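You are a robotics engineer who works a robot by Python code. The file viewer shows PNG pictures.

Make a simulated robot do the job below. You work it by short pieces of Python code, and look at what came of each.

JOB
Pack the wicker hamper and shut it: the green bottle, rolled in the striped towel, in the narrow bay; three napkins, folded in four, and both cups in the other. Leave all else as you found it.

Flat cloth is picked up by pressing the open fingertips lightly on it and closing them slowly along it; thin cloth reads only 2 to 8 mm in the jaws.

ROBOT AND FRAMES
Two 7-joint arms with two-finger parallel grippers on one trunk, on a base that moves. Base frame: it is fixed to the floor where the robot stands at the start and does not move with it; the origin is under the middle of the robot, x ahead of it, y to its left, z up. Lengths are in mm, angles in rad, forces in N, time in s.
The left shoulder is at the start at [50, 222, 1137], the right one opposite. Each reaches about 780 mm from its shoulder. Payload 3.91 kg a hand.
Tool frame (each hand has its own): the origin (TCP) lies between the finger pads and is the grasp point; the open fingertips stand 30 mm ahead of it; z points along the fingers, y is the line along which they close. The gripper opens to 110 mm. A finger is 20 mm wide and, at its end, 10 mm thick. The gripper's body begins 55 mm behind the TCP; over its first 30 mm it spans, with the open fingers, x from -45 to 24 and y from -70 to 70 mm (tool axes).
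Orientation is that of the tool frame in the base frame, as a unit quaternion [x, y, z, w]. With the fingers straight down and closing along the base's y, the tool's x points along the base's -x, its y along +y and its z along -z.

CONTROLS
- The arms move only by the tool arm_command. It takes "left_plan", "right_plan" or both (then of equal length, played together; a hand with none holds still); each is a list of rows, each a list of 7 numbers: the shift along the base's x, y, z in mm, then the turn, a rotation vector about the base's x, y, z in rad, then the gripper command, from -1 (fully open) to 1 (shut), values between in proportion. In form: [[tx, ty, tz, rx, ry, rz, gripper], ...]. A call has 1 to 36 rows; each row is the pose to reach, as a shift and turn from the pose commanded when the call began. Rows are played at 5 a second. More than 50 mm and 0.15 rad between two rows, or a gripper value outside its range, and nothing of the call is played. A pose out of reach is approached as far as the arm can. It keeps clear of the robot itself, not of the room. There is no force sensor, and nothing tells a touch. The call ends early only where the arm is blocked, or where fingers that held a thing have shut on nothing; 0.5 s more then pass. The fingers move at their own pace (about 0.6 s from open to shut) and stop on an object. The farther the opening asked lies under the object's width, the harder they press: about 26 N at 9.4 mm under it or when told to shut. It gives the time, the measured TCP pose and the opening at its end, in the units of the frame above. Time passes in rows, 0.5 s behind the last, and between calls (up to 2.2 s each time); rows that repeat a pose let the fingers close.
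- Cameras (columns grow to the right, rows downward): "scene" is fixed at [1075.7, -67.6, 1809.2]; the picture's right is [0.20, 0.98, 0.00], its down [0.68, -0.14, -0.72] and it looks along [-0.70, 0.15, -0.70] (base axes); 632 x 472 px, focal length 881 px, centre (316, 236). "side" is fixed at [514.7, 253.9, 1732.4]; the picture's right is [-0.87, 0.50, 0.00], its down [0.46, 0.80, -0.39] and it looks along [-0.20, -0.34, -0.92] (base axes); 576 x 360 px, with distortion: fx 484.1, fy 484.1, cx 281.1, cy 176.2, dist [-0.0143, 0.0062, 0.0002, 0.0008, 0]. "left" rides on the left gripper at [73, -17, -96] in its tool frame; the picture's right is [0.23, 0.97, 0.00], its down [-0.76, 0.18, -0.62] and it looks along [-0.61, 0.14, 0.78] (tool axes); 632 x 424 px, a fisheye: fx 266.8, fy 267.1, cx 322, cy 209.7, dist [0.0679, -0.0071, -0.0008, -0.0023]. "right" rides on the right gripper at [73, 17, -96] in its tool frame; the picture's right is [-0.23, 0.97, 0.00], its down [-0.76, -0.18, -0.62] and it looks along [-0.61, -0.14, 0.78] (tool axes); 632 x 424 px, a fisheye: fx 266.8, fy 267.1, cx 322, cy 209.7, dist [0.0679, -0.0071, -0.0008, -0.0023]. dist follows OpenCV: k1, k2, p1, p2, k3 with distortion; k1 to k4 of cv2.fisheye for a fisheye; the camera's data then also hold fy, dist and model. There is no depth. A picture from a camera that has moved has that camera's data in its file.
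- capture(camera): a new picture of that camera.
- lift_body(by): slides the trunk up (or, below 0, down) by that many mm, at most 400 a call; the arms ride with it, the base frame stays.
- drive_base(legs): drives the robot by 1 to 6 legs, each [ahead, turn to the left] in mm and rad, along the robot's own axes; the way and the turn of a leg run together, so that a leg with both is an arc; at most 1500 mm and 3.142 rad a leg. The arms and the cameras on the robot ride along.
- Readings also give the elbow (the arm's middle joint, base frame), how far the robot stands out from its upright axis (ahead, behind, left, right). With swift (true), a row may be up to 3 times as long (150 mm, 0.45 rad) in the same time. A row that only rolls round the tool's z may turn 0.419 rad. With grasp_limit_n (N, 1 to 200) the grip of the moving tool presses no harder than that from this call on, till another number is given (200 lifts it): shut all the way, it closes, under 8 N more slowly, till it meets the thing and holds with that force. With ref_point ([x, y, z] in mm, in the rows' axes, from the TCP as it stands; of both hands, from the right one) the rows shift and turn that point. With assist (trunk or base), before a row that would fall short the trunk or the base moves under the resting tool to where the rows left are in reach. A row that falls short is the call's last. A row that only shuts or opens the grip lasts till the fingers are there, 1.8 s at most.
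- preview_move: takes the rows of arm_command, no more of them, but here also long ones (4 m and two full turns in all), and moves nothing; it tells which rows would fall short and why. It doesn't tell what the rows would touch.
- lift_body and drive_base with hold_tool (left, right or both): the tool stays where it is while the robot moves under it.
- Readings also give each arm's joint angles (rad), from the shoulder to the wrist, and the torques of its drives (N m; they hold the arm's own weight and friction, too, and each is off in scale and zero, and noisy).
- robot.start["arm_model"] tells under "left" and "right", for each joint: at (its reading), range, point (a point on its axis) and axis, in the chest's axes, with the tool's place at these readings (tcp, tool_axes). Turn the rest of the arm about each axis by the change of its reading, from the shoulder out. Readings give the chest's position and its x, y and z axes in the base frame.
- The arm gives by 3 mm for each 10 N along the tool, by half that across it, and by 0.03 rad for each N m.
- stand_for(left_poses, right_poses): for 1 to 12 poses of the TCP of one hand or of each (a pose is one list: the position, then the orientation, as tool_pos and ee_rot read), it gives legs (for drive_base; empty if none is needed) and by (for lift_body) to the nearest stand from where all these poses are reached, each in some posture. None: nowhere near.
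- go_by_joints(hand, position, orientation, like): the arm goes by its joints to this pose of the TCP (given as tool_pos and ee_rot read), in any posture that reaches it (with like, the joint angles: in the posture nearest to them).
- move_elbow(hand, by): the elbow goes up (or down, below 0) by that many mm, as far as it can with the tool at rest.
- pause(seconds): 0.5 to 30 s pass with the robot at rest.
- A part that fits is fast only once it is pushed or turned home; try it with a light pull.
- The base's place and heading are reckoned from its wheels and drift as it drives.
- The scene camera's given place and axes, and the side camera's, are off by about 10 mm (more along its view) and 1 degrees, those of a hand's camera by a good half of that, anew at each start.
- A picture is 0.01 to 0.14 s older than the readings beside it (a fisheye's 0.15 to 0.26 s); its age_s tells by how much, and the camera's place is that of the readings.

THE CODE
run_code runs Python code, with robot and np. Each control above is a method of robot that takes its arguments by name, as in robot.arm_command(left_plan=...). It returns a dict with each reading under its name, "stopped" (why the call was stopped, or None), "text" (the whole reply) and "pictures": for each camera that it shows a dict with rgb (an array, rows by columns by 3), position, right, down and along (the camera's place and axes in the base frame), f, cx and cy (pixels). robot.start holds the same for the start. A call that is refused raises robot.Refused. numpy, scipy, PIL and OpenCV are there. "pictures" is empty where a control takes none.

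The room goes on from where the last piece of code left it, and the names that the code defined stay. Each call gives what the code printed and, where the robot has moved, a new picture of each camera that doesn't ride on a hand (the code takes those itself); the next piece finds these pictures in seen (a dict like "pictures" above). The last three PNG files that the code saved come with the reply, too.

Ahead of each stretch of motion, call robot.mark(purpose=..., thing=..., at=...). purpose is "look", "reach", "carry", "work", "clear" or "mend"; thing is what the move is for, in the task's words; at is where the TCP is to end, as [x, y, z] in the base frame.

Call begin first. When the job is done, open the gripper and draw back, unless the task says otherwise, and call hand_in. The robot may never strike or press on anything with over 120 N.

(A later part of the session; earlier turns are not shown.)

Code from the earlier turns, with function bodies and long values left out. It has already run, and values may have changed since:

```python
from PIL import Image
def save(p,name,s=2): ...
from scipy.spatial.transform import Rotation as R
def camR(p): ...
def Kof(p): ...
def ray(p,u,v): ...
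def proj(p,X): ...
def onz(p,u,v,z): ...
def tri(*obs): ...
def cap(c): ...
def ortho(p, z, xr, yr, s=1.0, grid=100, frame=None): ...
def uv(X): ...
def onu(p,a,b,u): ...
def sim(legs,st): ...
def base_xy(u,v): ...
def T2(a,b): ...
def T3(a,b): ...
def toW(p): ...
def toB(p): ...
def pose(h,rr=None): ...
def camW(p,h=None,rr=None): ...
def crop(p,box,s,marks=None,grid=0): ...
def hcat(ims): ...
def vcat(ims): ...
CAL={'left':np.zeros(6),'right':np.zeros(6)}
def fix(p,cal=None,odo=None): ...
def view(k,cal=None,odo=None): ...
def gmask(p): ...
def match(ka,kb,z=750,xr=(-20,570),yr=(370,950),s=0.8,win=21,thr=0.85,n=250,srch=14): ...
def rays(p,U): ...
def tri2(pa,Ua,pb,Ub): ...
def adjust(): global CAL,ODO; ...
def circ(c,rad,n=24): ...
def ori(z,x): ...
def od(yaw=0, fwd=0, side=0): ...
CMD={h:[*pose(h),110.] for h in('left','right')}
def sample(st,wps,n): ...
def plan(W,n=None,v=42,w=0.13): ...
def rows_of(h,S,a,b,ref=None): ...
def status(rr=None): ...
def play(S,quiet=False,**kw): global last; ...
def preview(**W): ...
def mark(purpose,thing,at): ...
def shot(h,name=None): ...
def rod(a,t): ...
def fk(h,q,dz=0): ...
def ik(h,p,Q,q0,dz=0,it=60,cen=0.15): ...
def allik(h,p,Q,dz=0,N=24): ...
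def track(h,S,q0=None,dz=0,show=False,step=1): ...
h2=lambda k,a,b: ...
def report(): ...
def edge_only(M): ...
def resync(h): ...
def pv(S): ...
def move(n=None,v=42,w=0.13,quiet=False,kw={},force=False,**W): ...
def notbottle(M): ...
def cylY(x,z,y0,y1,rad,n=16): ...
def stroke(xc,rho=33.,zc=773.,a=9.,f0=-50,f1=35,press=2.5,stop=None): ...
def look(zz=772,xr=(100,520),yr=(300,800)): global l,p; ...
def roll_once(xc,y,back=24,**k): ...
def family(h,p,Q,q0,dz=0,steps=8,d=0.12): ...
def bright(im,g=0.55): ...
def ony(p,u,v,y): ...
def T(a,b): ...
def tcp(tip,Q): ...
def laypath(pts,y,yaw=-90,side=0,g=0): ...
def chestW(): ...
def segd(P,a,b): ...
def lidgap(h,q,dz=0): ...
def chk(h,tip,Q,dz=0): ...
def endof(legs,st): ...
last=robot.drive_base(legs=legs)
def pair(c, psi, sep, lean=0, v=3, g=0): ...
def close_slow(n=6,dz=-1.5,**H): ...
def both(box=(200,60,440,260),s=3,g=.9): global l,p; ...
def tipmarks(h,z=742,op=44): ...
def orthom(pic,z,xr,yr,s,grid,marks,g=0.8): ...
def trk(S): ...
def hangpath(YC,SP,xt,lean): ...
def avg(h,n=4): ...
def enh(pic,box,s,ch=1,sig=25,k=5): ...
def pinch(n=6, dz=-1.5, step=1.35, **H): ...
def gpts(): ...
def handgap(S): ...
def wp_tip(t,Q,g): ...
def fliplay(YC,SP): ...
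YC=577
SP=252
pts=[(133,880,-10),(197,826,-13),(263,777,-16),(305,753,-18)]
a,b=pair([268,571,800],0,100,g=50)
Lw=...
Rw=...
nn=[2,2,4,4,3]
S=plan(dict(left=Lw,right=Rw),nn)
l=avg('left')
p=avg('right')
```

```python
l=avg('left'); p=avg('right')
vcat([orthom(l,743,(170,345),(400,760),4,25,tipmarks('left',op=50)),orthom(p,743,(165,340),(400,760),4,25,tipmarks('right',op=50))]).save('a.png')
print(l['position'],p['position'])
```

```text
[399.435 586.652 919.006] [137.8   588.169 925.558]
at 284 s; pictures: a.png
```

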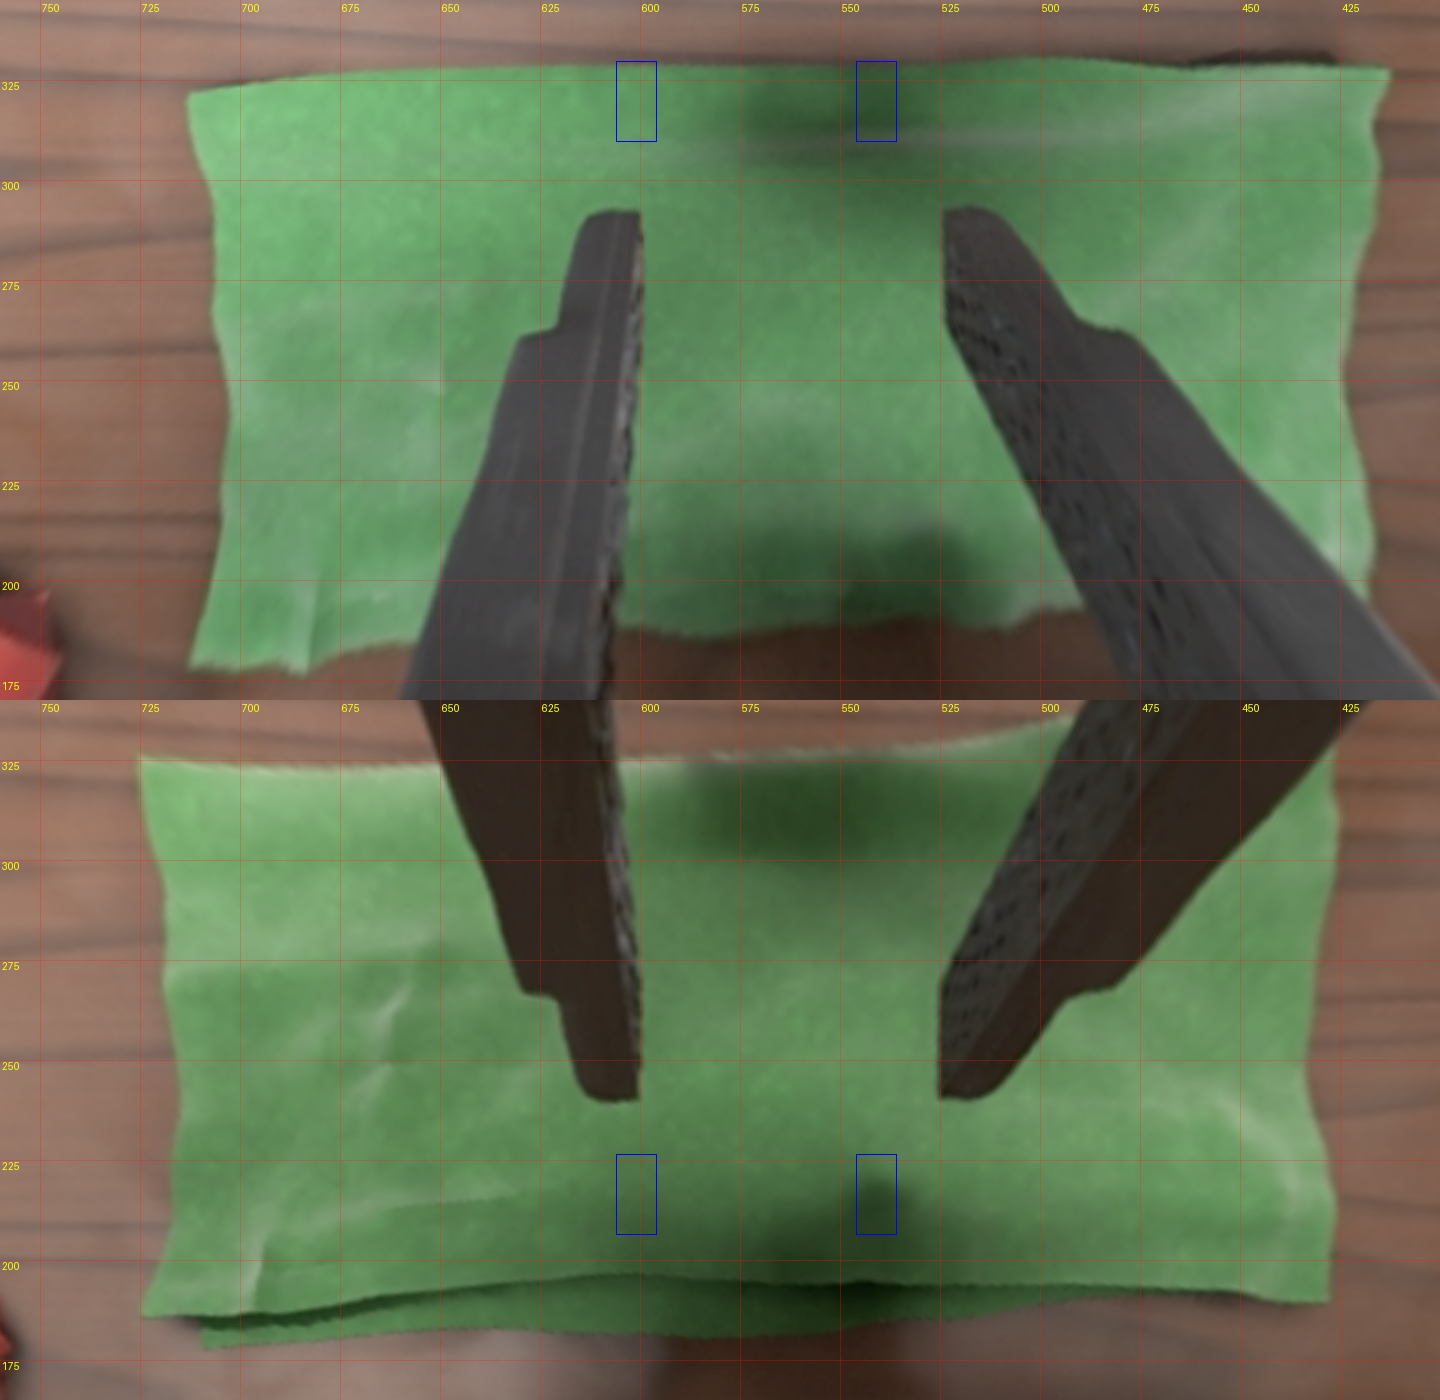

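```python
c=robot.capture(camera='left'); print({k:v for k,v in c['pictures']['left'].items() if k!='rgb'}); print(c['text'][:600])
hcat([bright(ortho(l,741,(-20,420),(320,860),1.7,50),0.8),bright(ortho(p,741,(-20,420),(320,860),1.7,50),0.8)]).save('a.png')
print(CAL)
```

```text
{'position': array([1132.3,  157.6,  922. ]), 'right': array([-0.851, -0.526, -0.013]), 'down': array([-0.4  ,  0.631,  0.664]), 'along': array([-0.341,  0.571, -0.747]), 'f': 266.8, 'cx': 322.0, 'cy': 209.7, 'fy': 267.1, 'dist': array([ 0.068, -0.007, -0.001, -0.002]), 'model': 'fisheye', 'age_s': 0.213}
taken
{'left': array([ 1.408, -3.319,  1.031, -0.   ,  0.003,  0.005]), 'right': array([-0.333,  2.088, -2.776,  0.004,  0.012, -0.004])}
at 284 s; pictures: a.png
```

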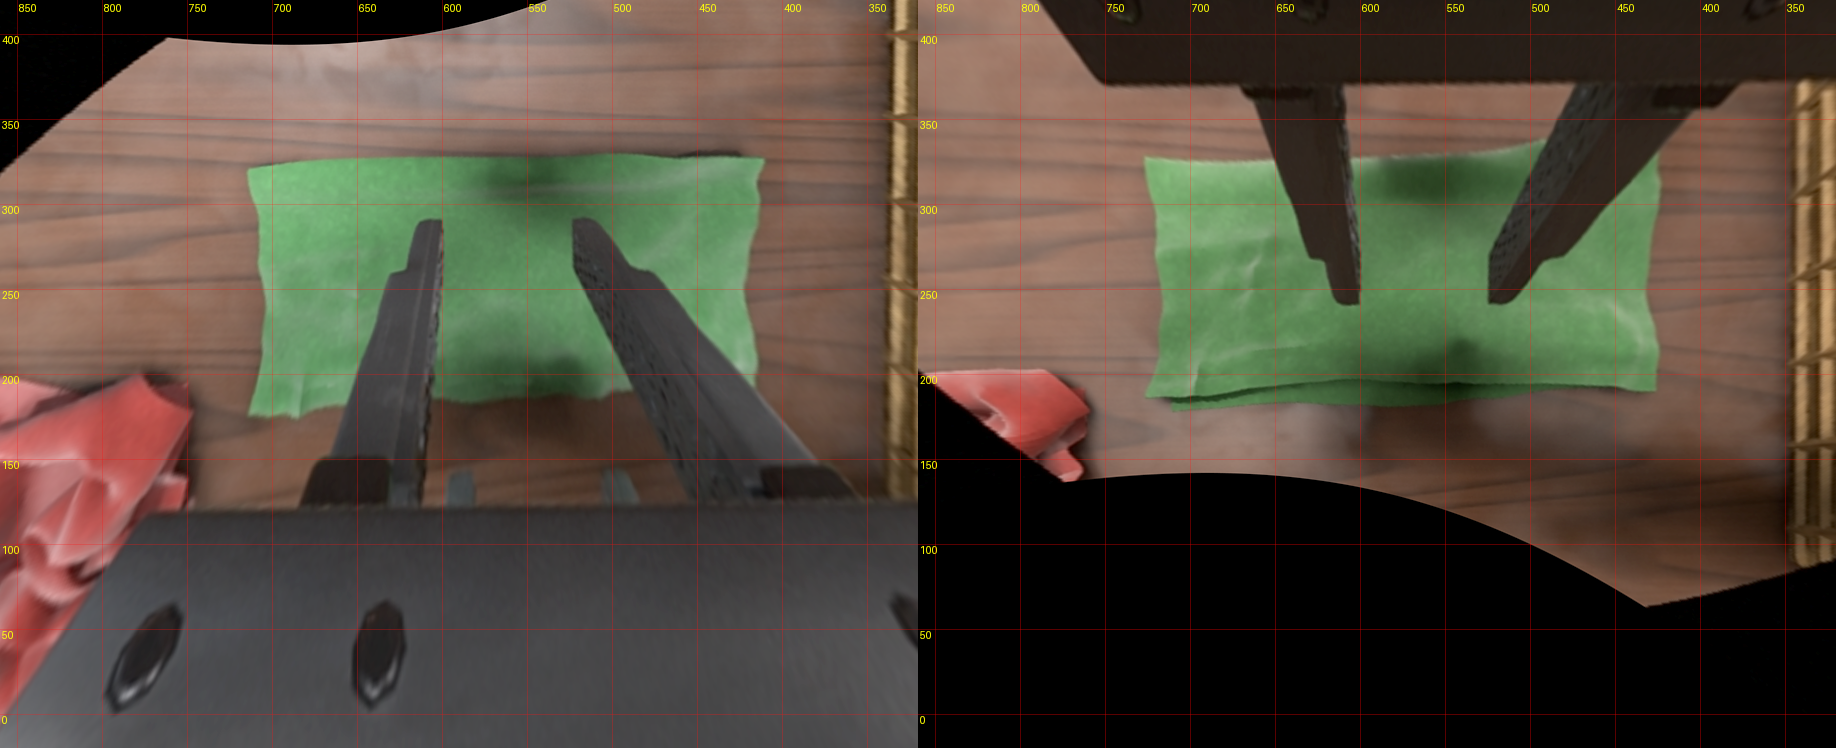

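```python
a1,b1=pair([259,570,760],0,105,g=50); a2,b2=pair([259,570,741.8],0,105,g=50)
mark('reach','green napkin',b2[0])
move(left=[a1,a2],right=[b1,b2],n=[2,2])
mark('work','green napkin',b2[0]+[0,-9,0])
pinch(n=7,step=1.15,left=(0.2,-1),right=(-0.2,-1))
both((160,40,480,280),3,0.7).save('a.png')
```

```text
left at [314.2 570.2 772.1] err [1.1 0.2 0.3] rot err 0.005 open 50.2 q [ 1.29  0.51 -1.72  1.39  1.42 -1.28 -2.12] elbow [ 170.  795. 1056.]
right at [205.4 570.1 772.5] err [0.5 0.1 0.7] rot err 0.005 open 50.2 q [ 1.16 -0.17 -1.69  1.25  1.14 -1.4   1.37] elbow [ 119.  296. 1015.]
t 284.8 chest [-175.8  482.5 1133.5] {"left joints allow a turn about the tool's z of": [0.873, -5.236], "right joints allow a turn about the tool's z of": [2.094, -4.363]}
left at [316.5 559.4 772.6] err [ 1.3 -0.1  0.1] rot err 0.001 open 1.9 q [ 1.29  0.48 -1.71  1.36  1.42 -1.29 -2.11] elbow [ 173.  786. 1054.]
right at [203.4 559.8 772.6] err [0.6 0.3 0.1] rot err 0.005 open 2.3 q [ 1.16 -0.13 -1.69  1.3   1.13 -1.4   1.38] elbow [ 121.  285. 1014.]
t 287.2 chest [-175.6  482.5 1133.3] {"left joints allow a turn about the tool's z of": [0.873, -5.236], "right joints allow a turn about the tool's z of": [2.094, -4.363]}
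at 287 s; pictures: scene, side, a.png
```

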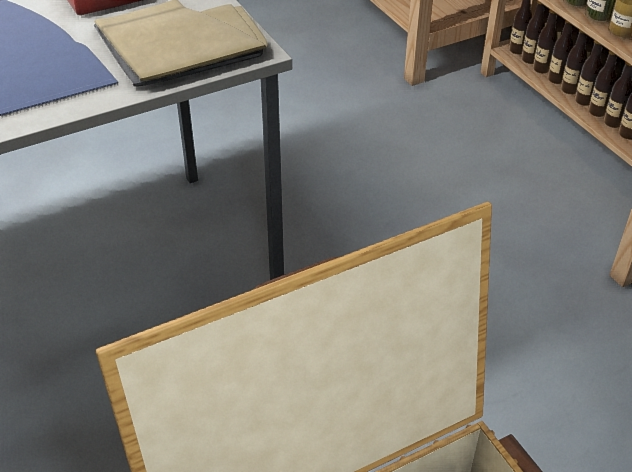

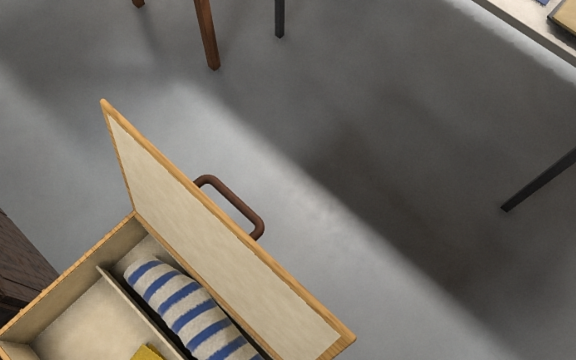

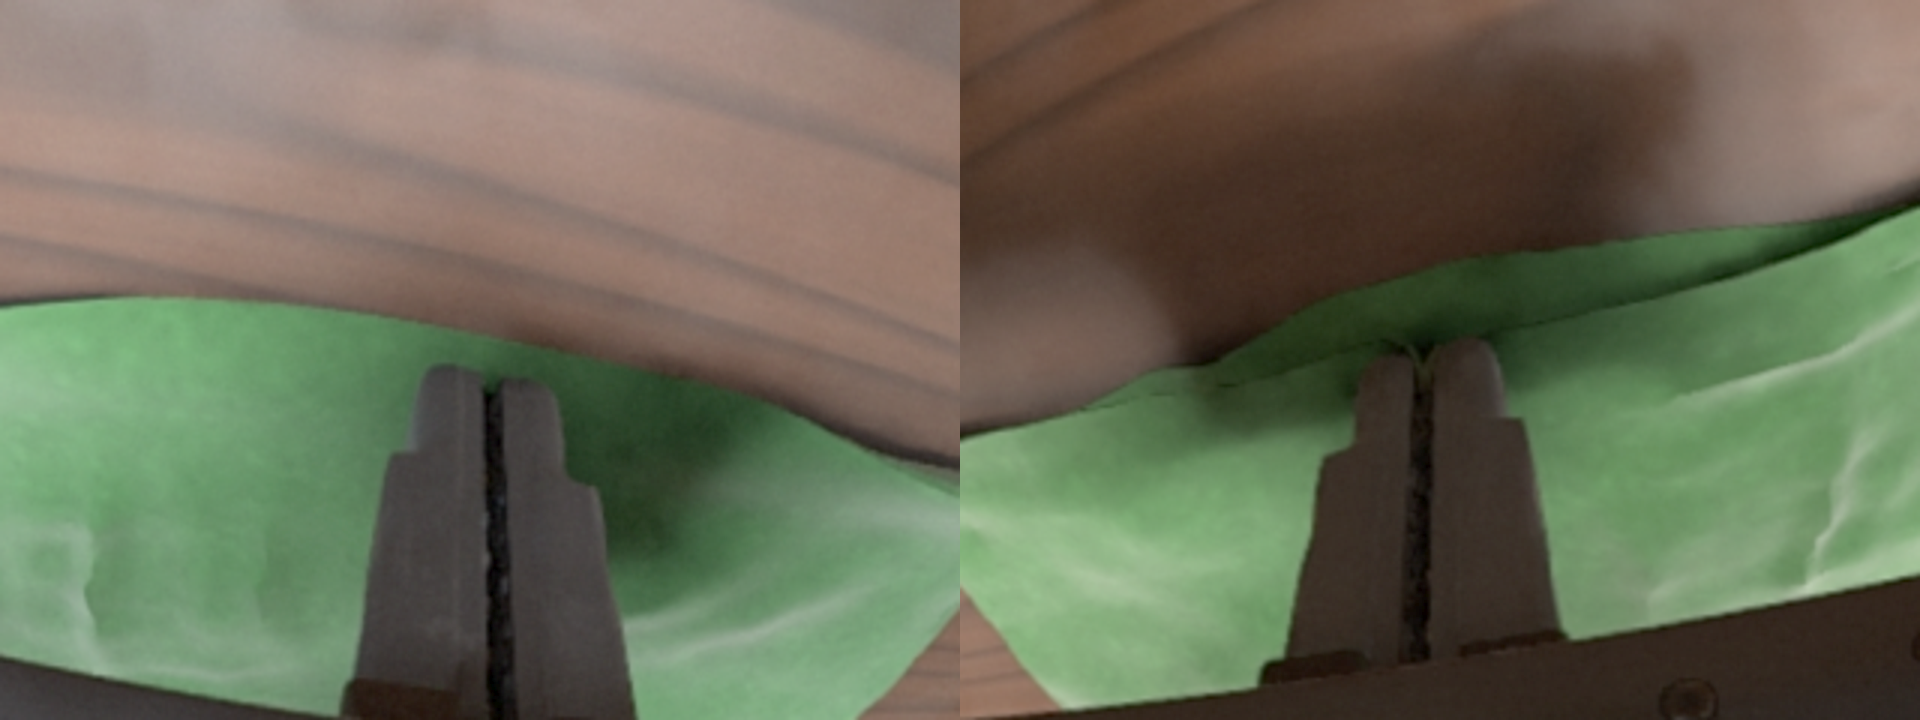

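```python
l=avg('left'); p=avg('right')
vcat([bright(ortho(l,743,(200,345),(400,760),4,25),0.7),bright(ortho(p,743,(165,300),(400,760),4,25),0.7)]).save('a.png')
bright(hcat([crop(l,(280,130,370,220),10),crop(p,(270,120,360,210),10)]),0.5).save('b.png')
print(last['text'])
```

```text
time: 287.2
left_tool_pos: [1079.9, 225.4, 772.6]
left_ee_rot: [0.811, -0.584, -0.021, -0.015]
left_opening: 1.9
left_joint angles: [1.288, 0.476, -1.712, 1.361, 1.419, -1.286, -2.107]
left_joint torques: [13.79, 0.21, 5.89, 0.66, 0.05, 0.02, -0.03]
left_elbow: [1249.0, 433.0, 1054.0]
right_tool_pos: [1044.4, 332.7, 772.6]
right_ee_rot: [0.583, 0.812, -0.016, 0.023]
right_opening: 2.3
right_joint angles: [1.159, -0.134, -1.686, 1.304, 1.133, -1.405, 1.384]
right_joint torques: [16.13, -2.92, 3.57, 3.09, -0.21, -0.21, 0.14]
right_elbow: [758.0, 324.0, 1014.0]
left joints allow a turn about the tool's z of: [0.873, -5.236]
right joints allow a turn about the tool's z of: [2.094, -4.363]
trunk travel left (down, up): [-376.0, 107.0]
robot x, y, heading: [848.2, 667.9, -1.361]
stands out: [580.0, 290.0, 410.0, 290.0]
chest position: [850.9, 667.6, 1133.3]
chest axes: [[0.2074, -0.9783, 0.0001], [0.9783, 0.2074, 0.0], [0.0, 0.0001, 1.0]]
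at 287 s; pictures: a.png, b.png
```

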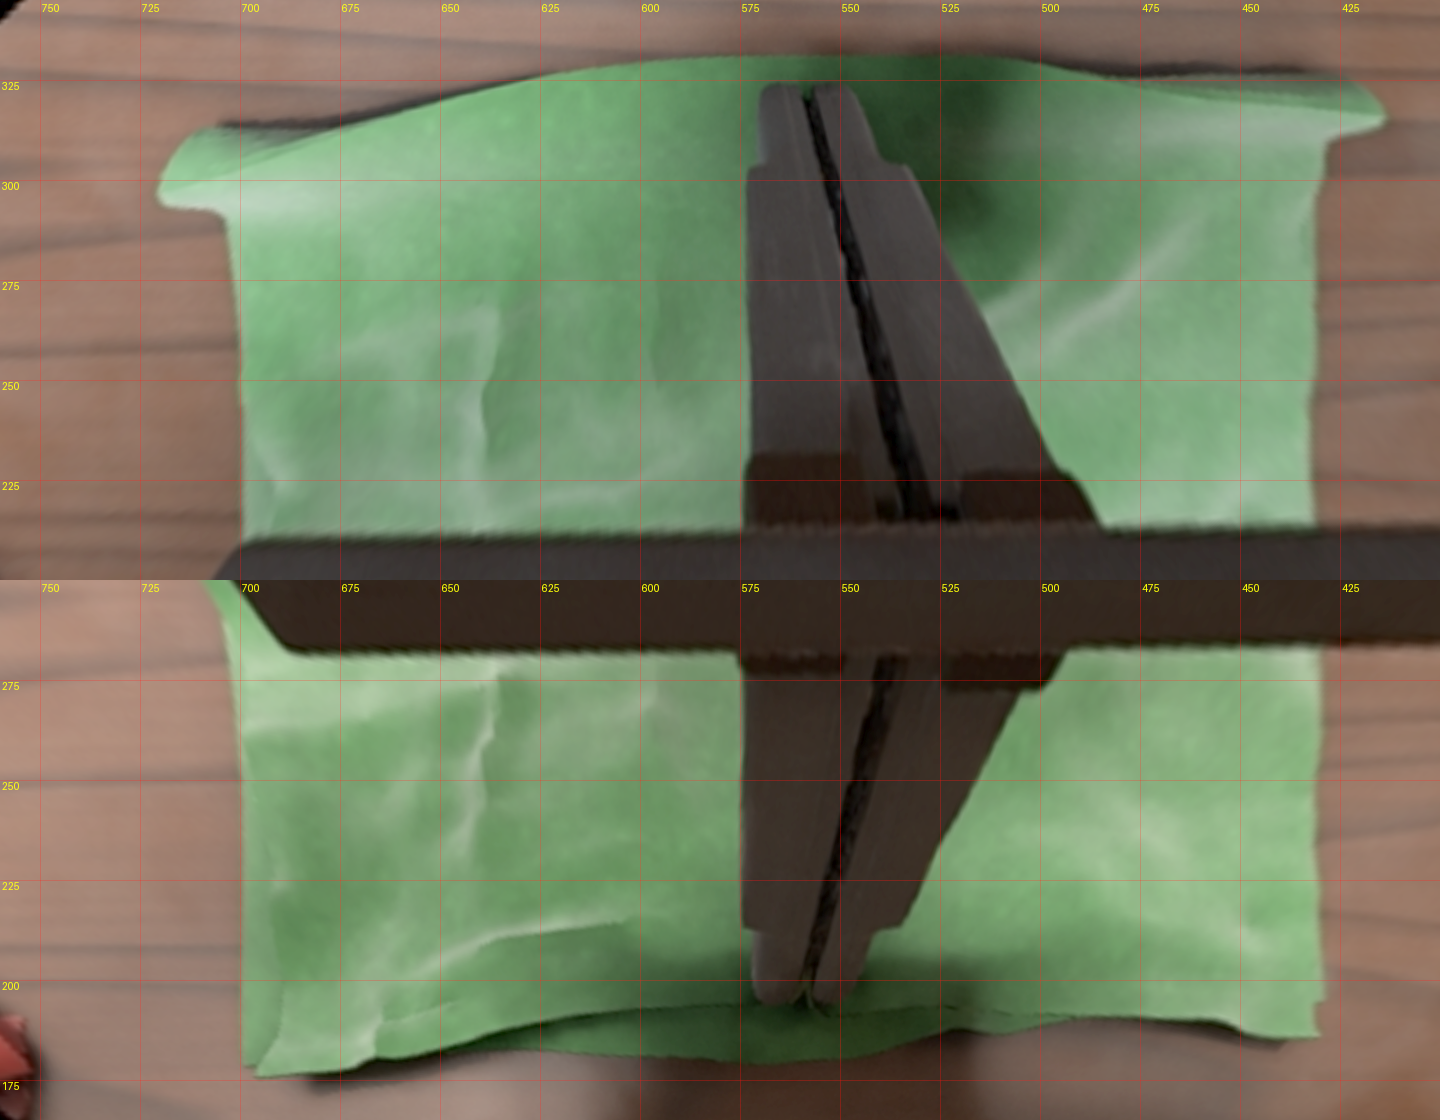

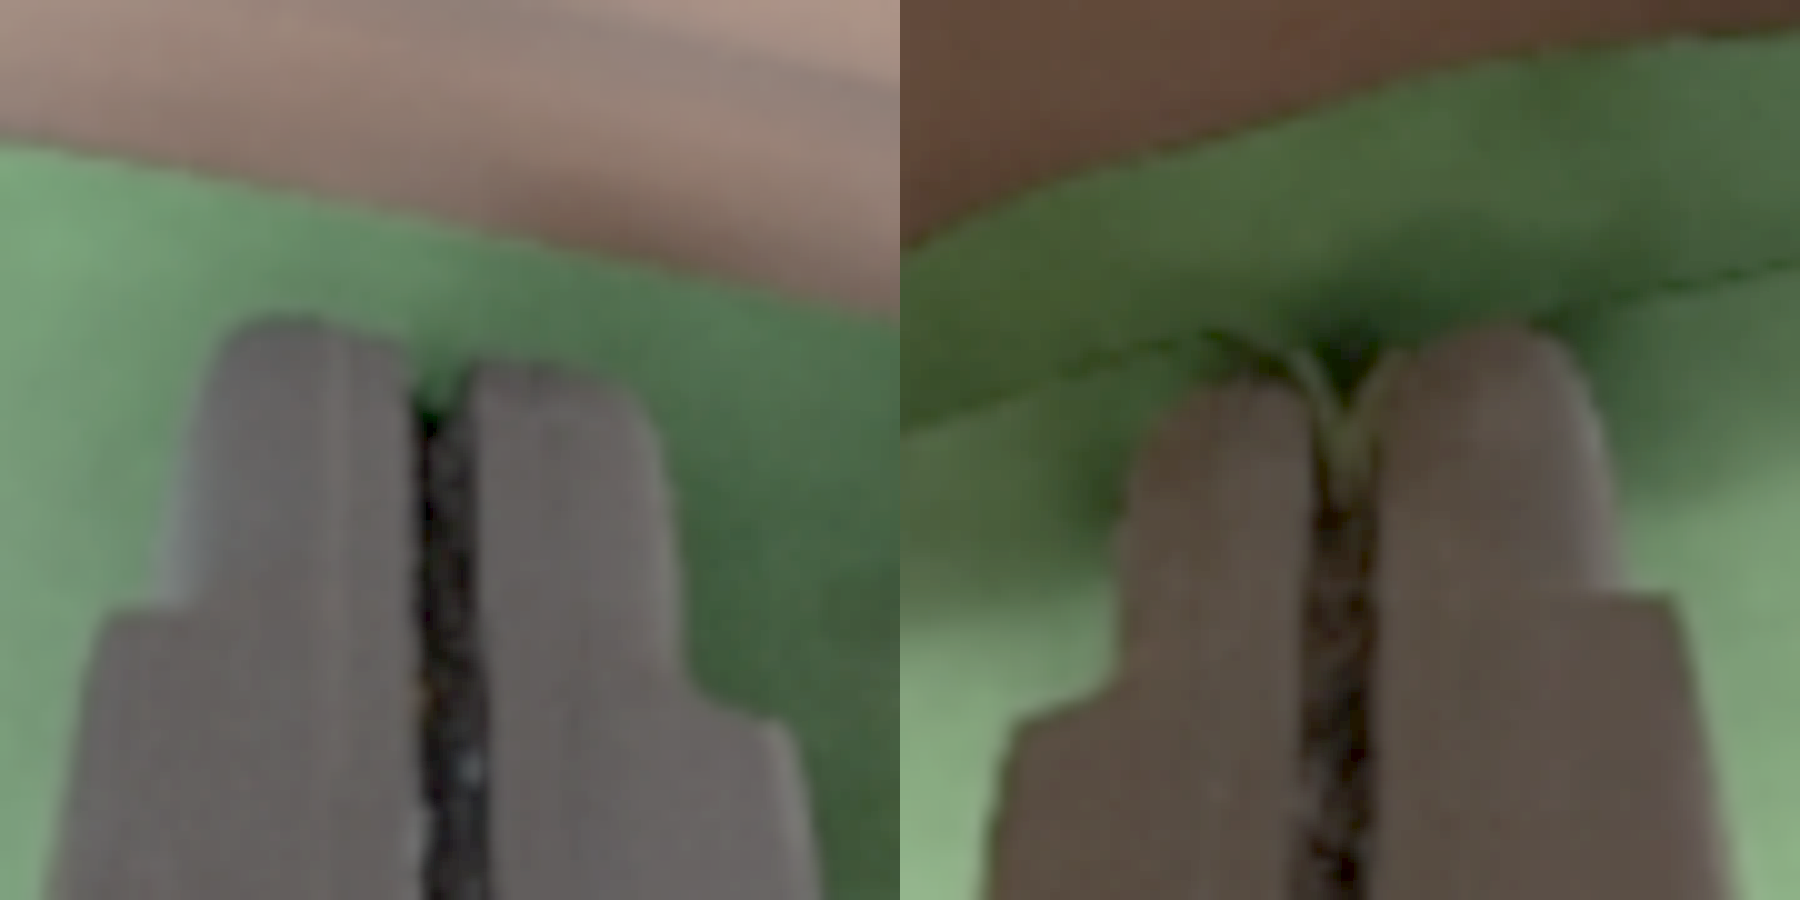

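```python
QL=od(-180,-3); QR=od(0,3)
Lw=[wp_tip([313.5,560,741.8],QL,6),wp_tip([312,569,741.6],QL,50),wp_tip([311,569,746],QL,50),wp_tip([311,568,740],QL,50)]
Rw=[wp_tip([204.4,560,741.8],QR,6),wp_tip([205,569,741.6],QR,50),wp_tip([200,569,746],QR,50),wp_tip([199,568,740],od(0,4),50)]
mark('mend','green napkin',Rw[-1][0])
move(left=Lw,right=Rw,n=[1,4,1,2])
l=avg('left',2); p=avg('right',2)
vcat([bright(ortho(l,743,(200,345),(400,760),4,25),0.7),bright(ortho(p,743,(165,300),(400,760),4,25),0.7)]).save('a.png')
```

```text
left at [313.6 568.3 771.5] err [1.1 0.3 1.5] rot err 0.001 open 49.8 q [ 1.28  0.5  -1.71  1.39  1.41 -1.28 -2.11] elbow [ 170.  794. 1054.]
right at [198.  568.4 772.4] err [1.1 0.4 2.5] rot err 0.006 open 50.2 q [ 1.15 -0.16 -1.69  1.3   1.11 -1.41  1.41] elbow [ 120.  291. 1012.]
t 289.7 chest [-176.   482.5 1133.6] {"left joints allow a turn about the tool's z of": [0.873, -5.236], "right joints allow a turn about the tool's z of": [2.094, -4.363]}
at 290 s; pictures: scene, side, a.png
```

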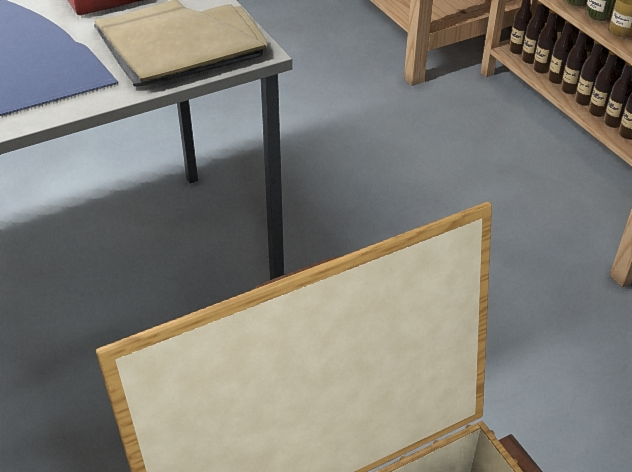

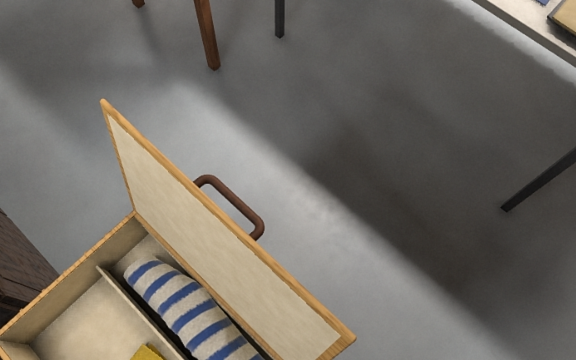

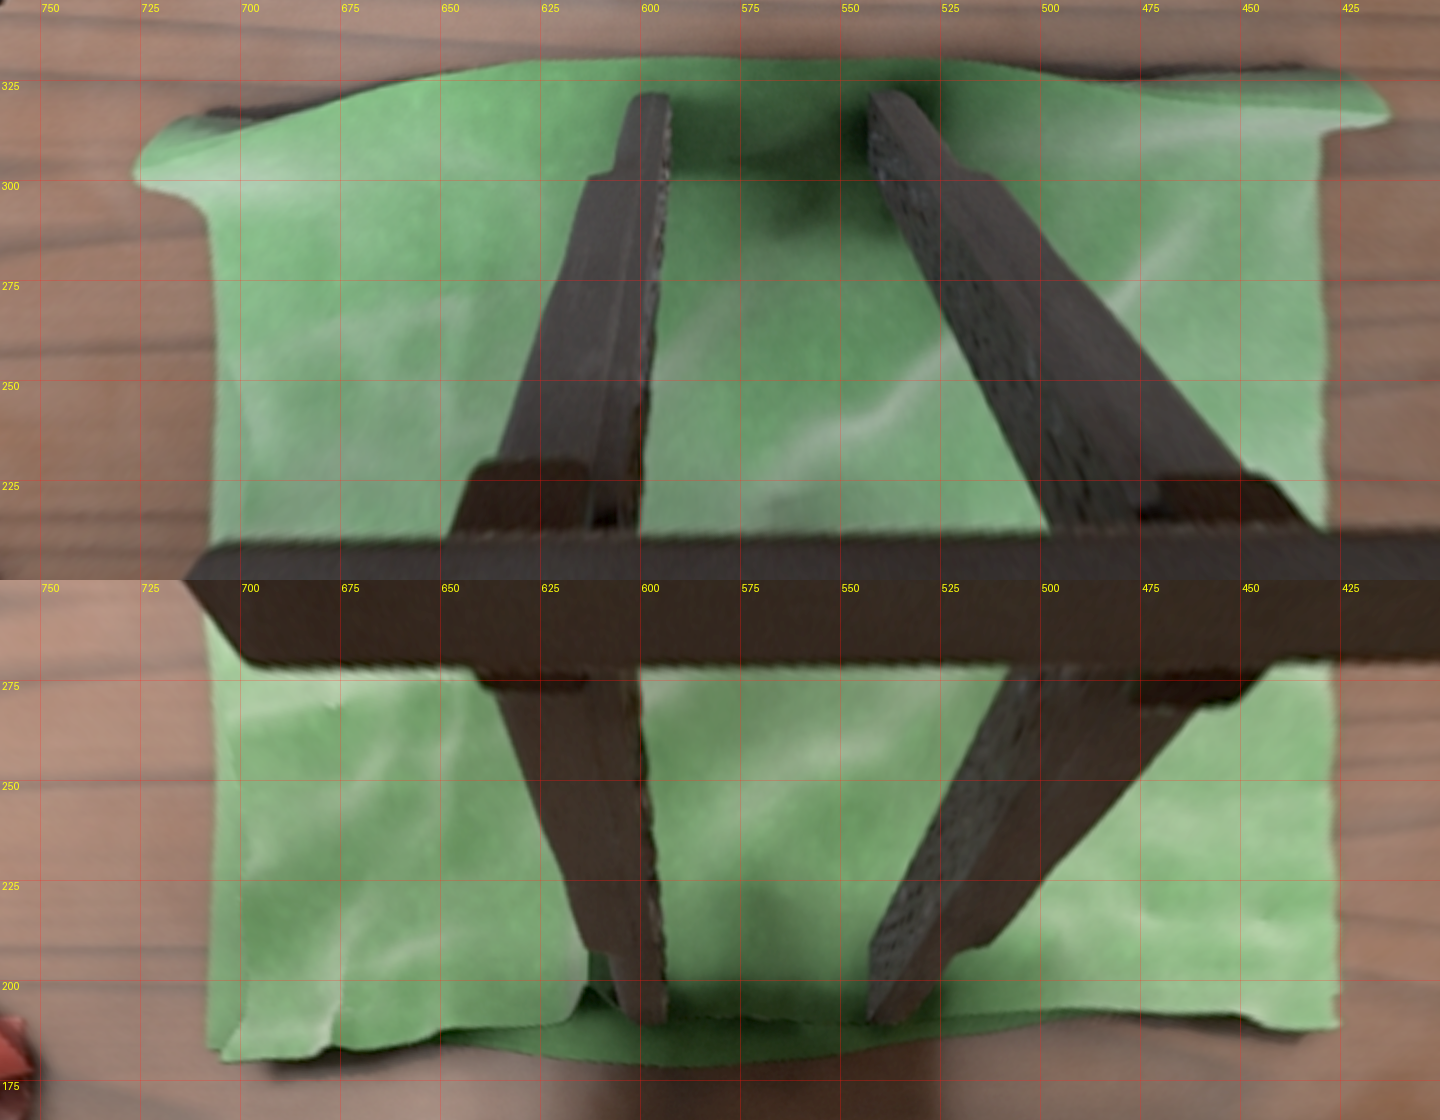

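```python
def pinch(n=6,dz=-1.5,step=1.35,up=3.5,**H):
    S={}
    for h,d in H.items():
        p0,Q0,w0=CMD[h]; d=np.array([d[0],d[1],0.]); d/=np.linalg.norm(d)
        P=[p0+d*step*(i+1)+[0,0,dz*min(1,(i+1)/2)] for i in range(n)]
        G=list(np.linspace(w0,12,n+1)[1:])
        e=P[-1]
        P+=[e+d*step+[0,0,0.3],e+d*2*step+[0,0,0.9],e+d*2.3*step+[0,0,up*0.6],e+d*2.3*step+[0,0,up+0.5]]; G+=[0,0,0,0]
        S[h]=(np.array(P),R.concatenate([Q0]*len(P)),np.array(G))
    play(S)
mark('work','green napkin',[196,559,773])
pinch(n=7,dz=-1.2,step=1.15,left=(0.2,-1),right=(-0.2,-1))
l=avg('left',2); p=avg('right',2)
vcat([bright(ortho(l,743,(200,345),(400,760),4,25),0.7),bright(ortho(p,743,(155,290),(400,760),4,25),0.7)]).save('a.png')
bright(hcat([crop(l,(260,110,390,220),7),crop(p,(250,100,380,210),7)]),0.5).save('b.png')
```

```text
left at [314.7 557.7 772.3] err [ 0.   0.1 -0.5] rot err 0.004 open 4.6 q [ 1.29  0.47 -1.72  1.36  1.43 -1.28 -2.1 ] elbow [ 174.  784. 1056.]
right at [196.6 557.5 773.8] err [1.8 0.  1.1] rot err 0.007 open 4.9 q [ 1.15 -0.12 -1.69  1.36  1.1  -1.41  1.42] elbow [ 120.  279. 1013.]
t 292.3 chest [-175.6  482.5 1134.6] {"left joints allow a turn about the tool's z of": [0.873, -5.585], "right joints allow a turn about the tool's z of": [2.094, -4.538]}
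at 292 s; pictures: scene, side, a.png, b.png
```

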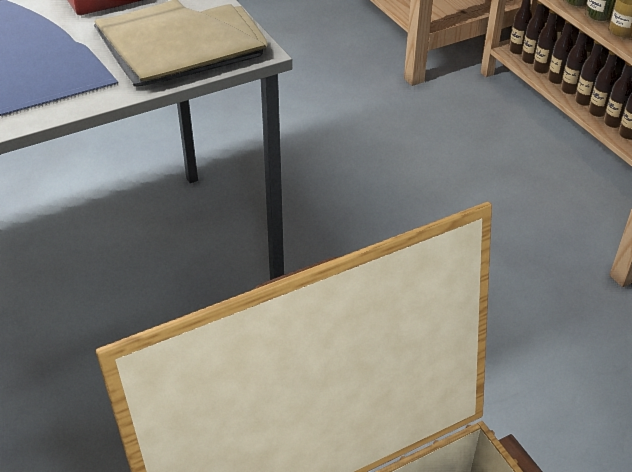

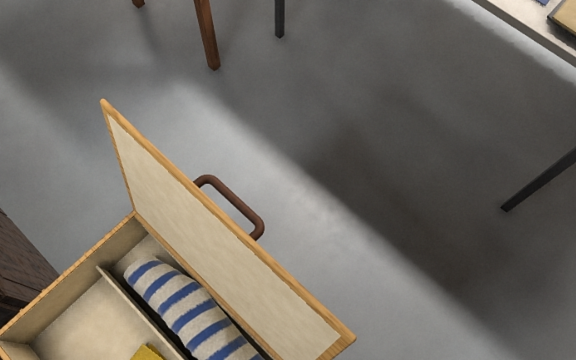

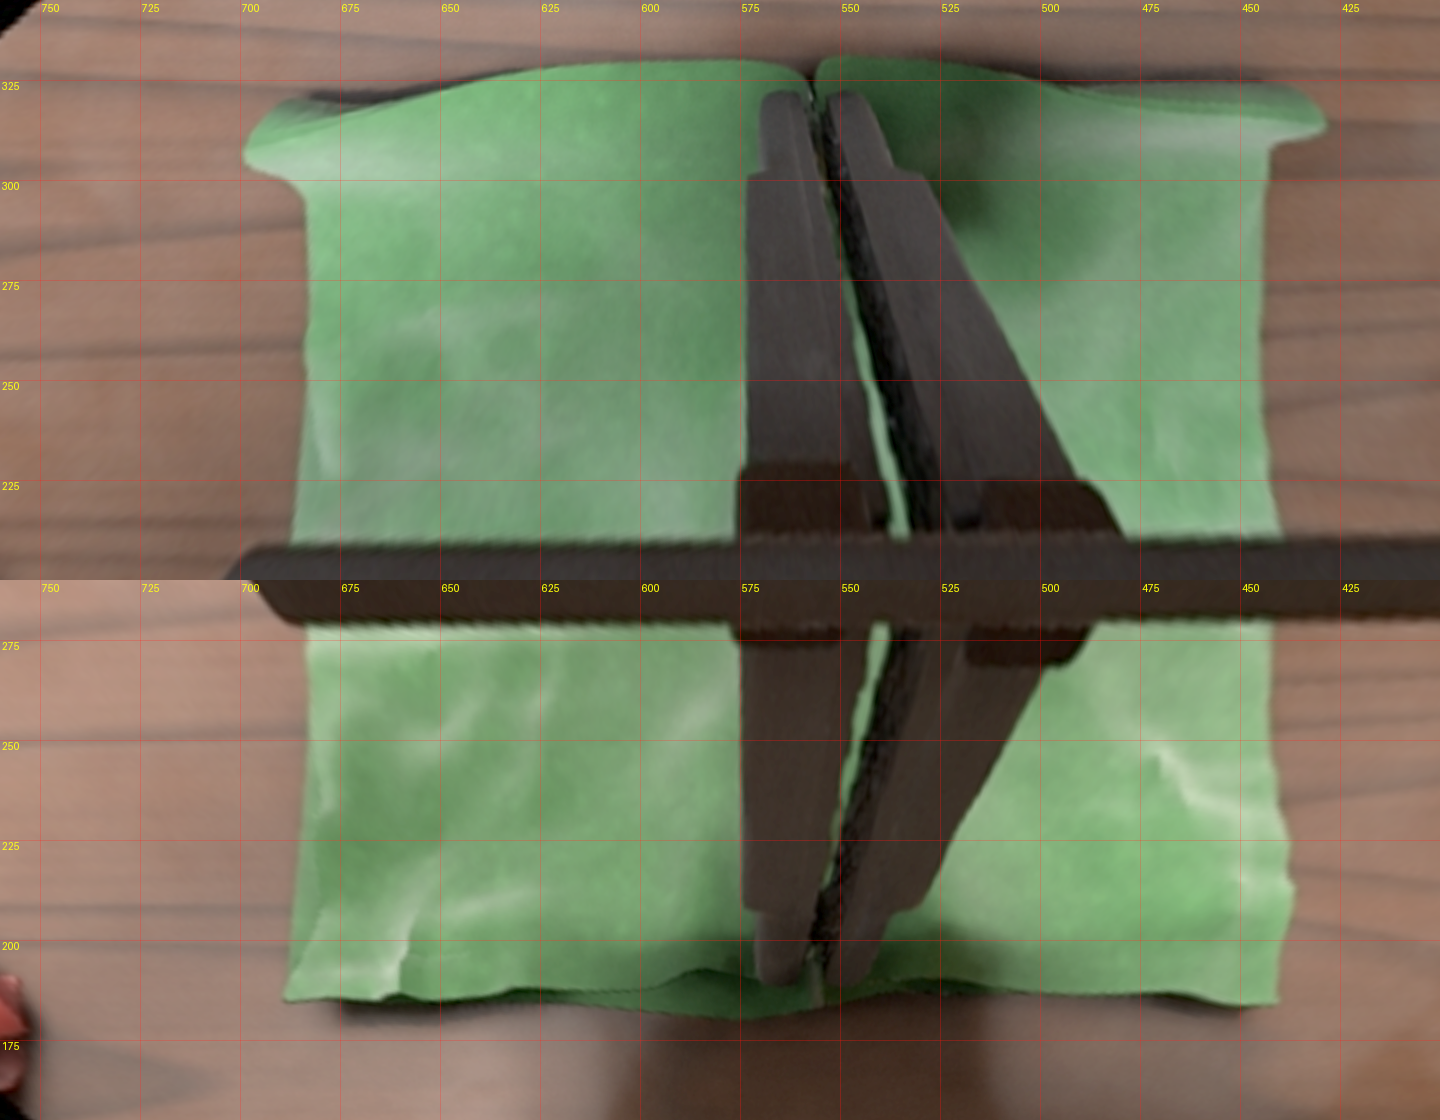

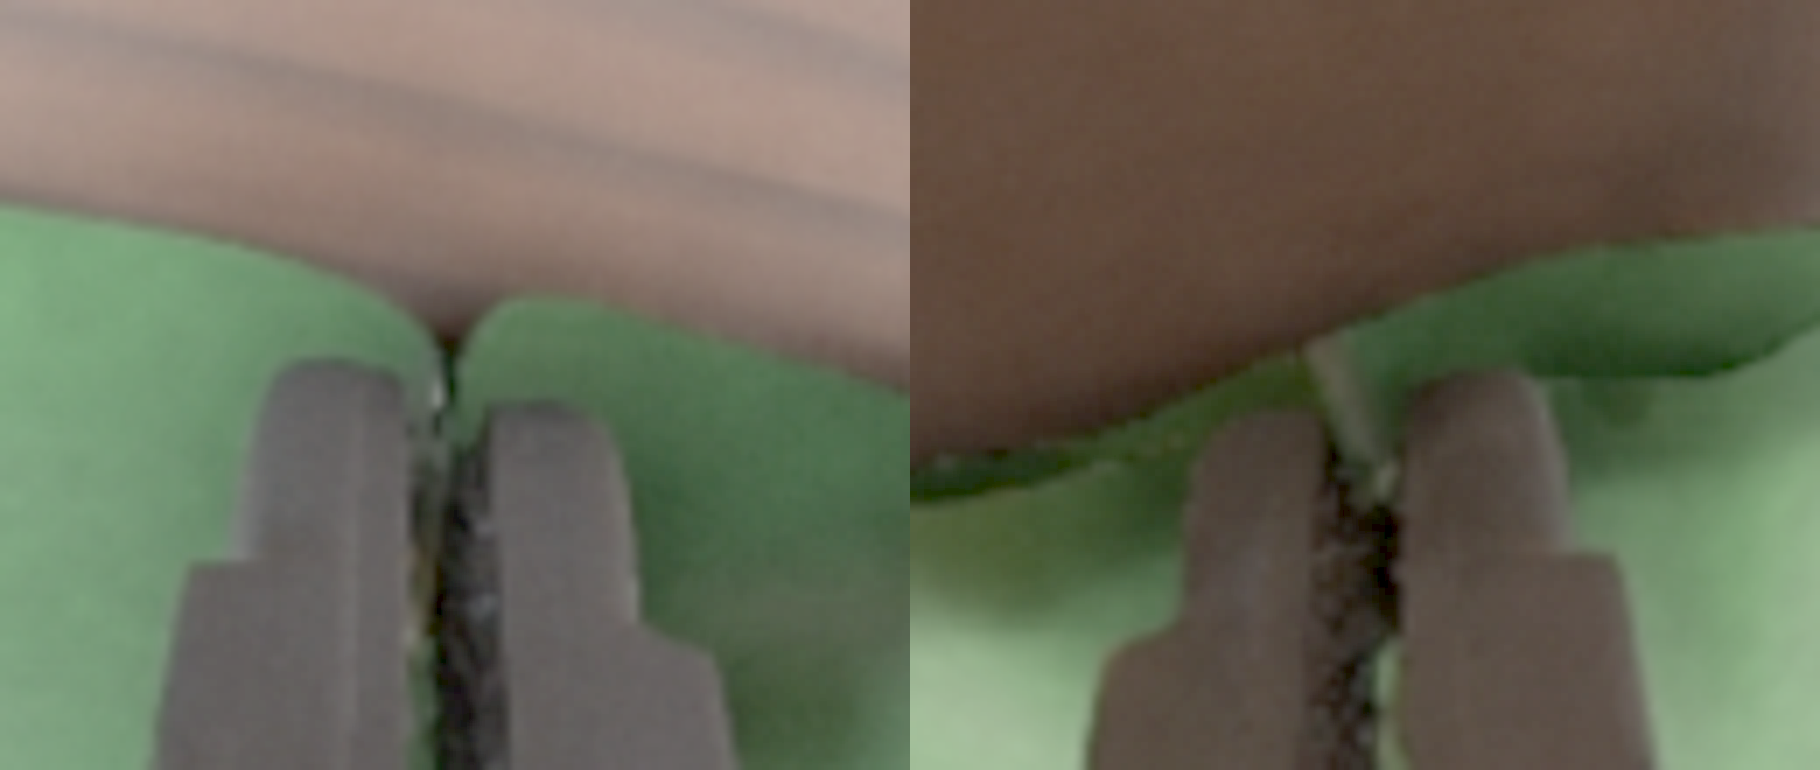

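```python
SEP=114
seq=[([255,556,790],0,0),([255,552,875],0,0),([266,505,1015],20,0),([312,340,1022],70,5),([328,240,1005],88,10),([330,229,965],90,12)]
Lw=[];Rw=[]
for c,psi,ln in seq:
    a,b=pair(c,psi,SEP,ln); Lw.append(a); Rw.append(b)
nn=[2,2,4,7,3,3]
S=plan(dict(left=Lw,right=Rw),nn); trk(S); print(handgap(S).min())
e=track('right',S); print('lid',min(lidgap('right',q) for q in e[2]))
mark('carry','green napkin',Rw[-1][0])
move(left=Lw[:2],right=Rw[:2],n=nn[:2])
l=shot('left'); p=shot('right')
bright(hcat([crop(l,(200,20,440,290),4),crop(p,(190,20,430,290),4)]),0.6).save('a.png')
```

```text
left err 0.0 margin 0.09 rows 21
right err 0.0 margin 0.25 rows 21
28.0
lid 50.211055342680055
left at [314.8 552.3 905.3] err [1.3 0.3 0.3] rot err 0.001 open 4.6 q [ 1.52  0.53 -1.62  1.52  1.58 -1.51 -2.04] elbow [ 179.  800. 1120.]
right at [197.3 552.  905.6] err [0.8 0.  0.6] rot err 0.004 open 3.0 q [ 1.37 -0.08 -1.5   1.52  1.31 -1.65  1.47] elbow [ 141.  268. 1076.]
t 293.6 chest [-175.6  482.5 1134.3] {"left joints allow a turn about the tool's z of": [0.873, -5.061], "right joints allow a turn about the tool's z of": [1.745, -4.363]}
at 294 s; pictures: scene, side, a.png
```

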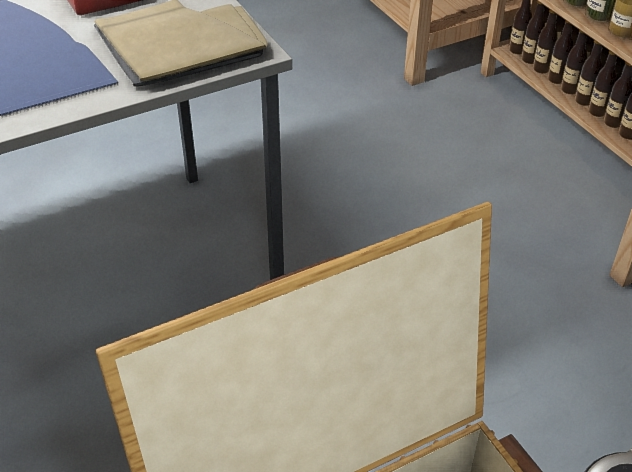

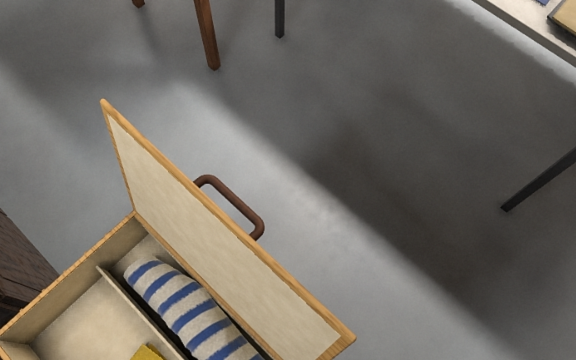

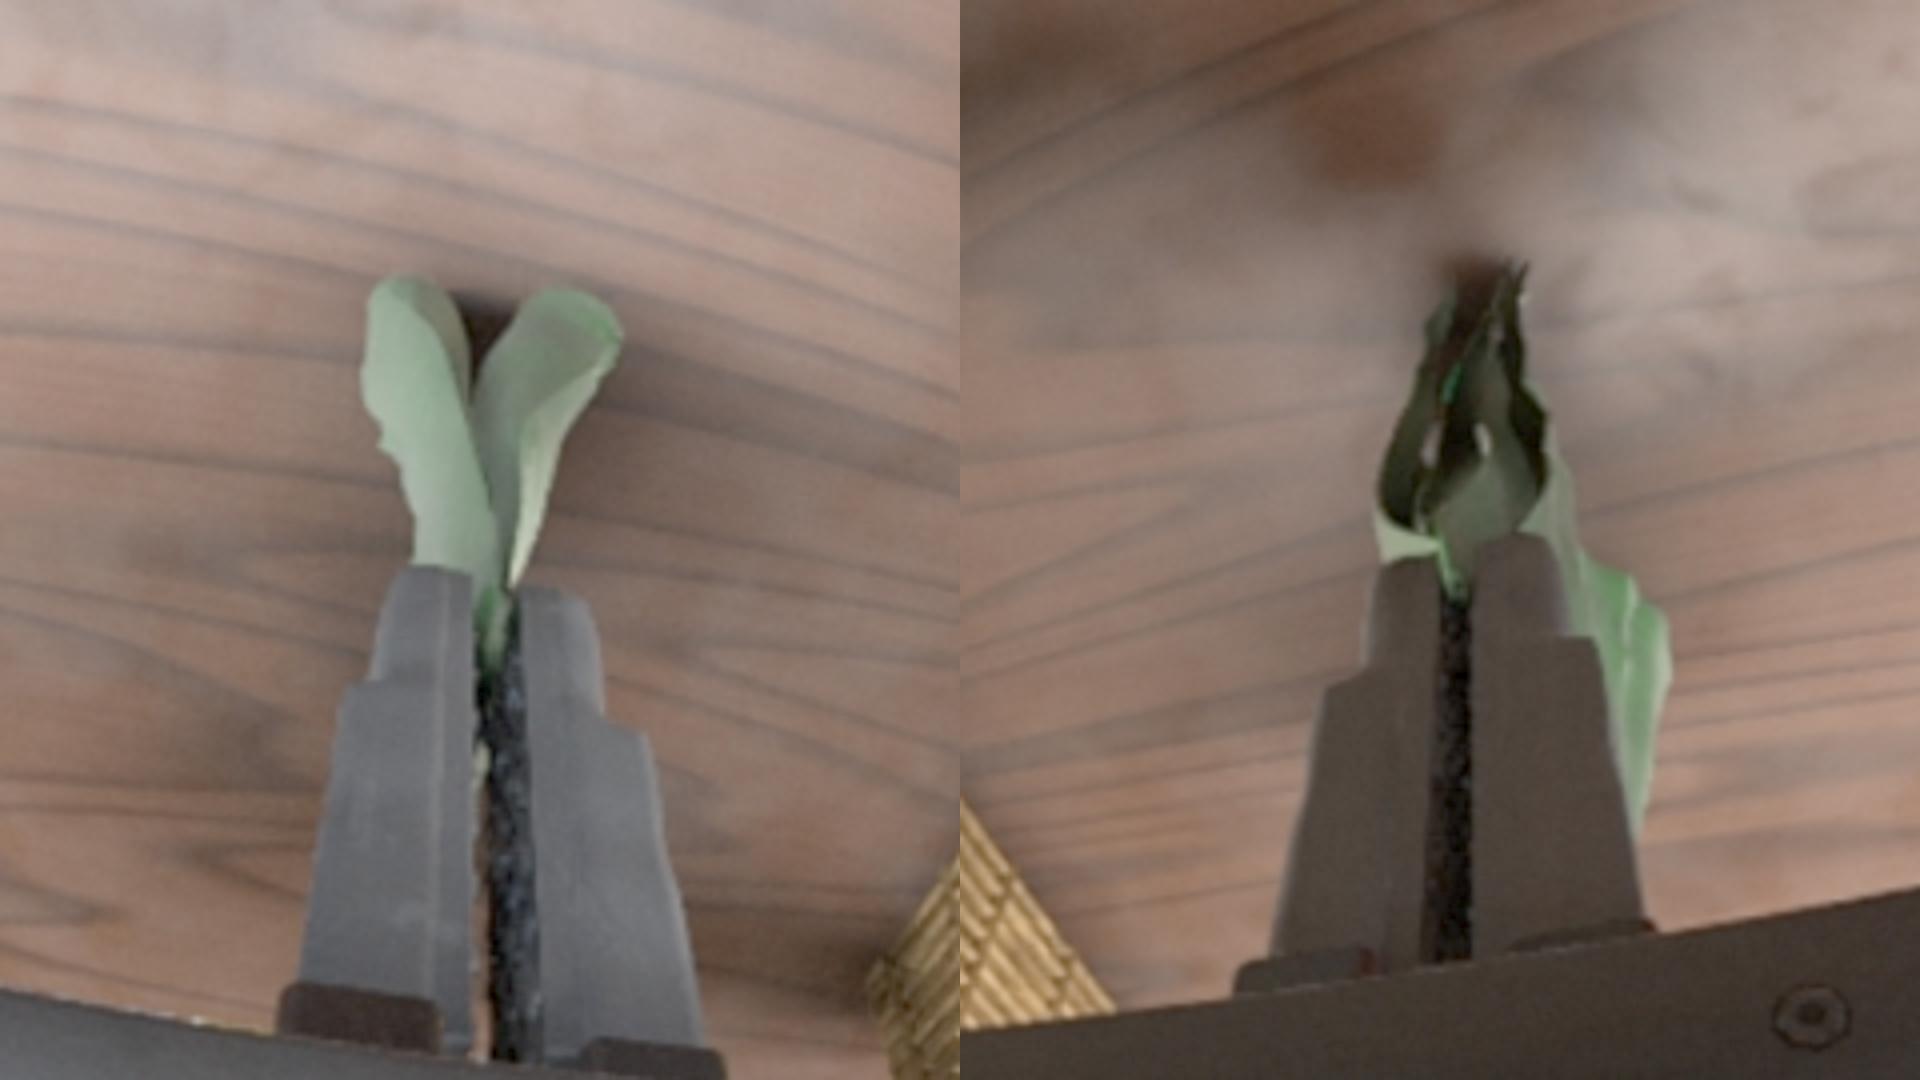

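```python
p=avg('right',4)
im=p['rgb'][70:190,280:375]; im=np.clip((im/120.0)**0.6*255,0,255).astype(np.uint8)
Image.fromarray(im).resize((95*10,120*10),Image.LANCZOS).save('a.png')
print(p['position'])
for uv in ((321.5,157),(312,152),(328,132),(338,87),(334,86),(317,95)):
    print(uv,[np.round(onz(p,*uv,z)) for z in (875,850,800,755)])
```

```text
[ 119.106  569.119 1001.059]
(321.5, 157) [array([190., 556., 875.]), array([205., 553., 850.]), array([233., 548., 800.]), array([258., 543., 755.])]
(312, 152) [array([186., 551., 875.]), array([200., 548., 850.]), array([226., 541., 800.]), array([250., 534., 755.])]
(328, 132) [array([177., 562., 875.]), array([188., 561., 850.]), array([211., 558., 800.]), array([231., 555., 755.])]
(338, 87) [array([155., 571., 875.]), array([162., 572., 850.]), array([176., 573., 800.]), array([189., 574., 755.])]
(334, 86) [array([154., 570., 875.]), array([161., 570., 850.]), array([174., 570., 800.]), array([187., 570., 755.])]
(317, 95) [array([156., 561., 875.]), array([164., 559., 850.]), array([179., 556., 800.]), array([192., 553., 755.])]
at 296 s; pictures: a.png
```

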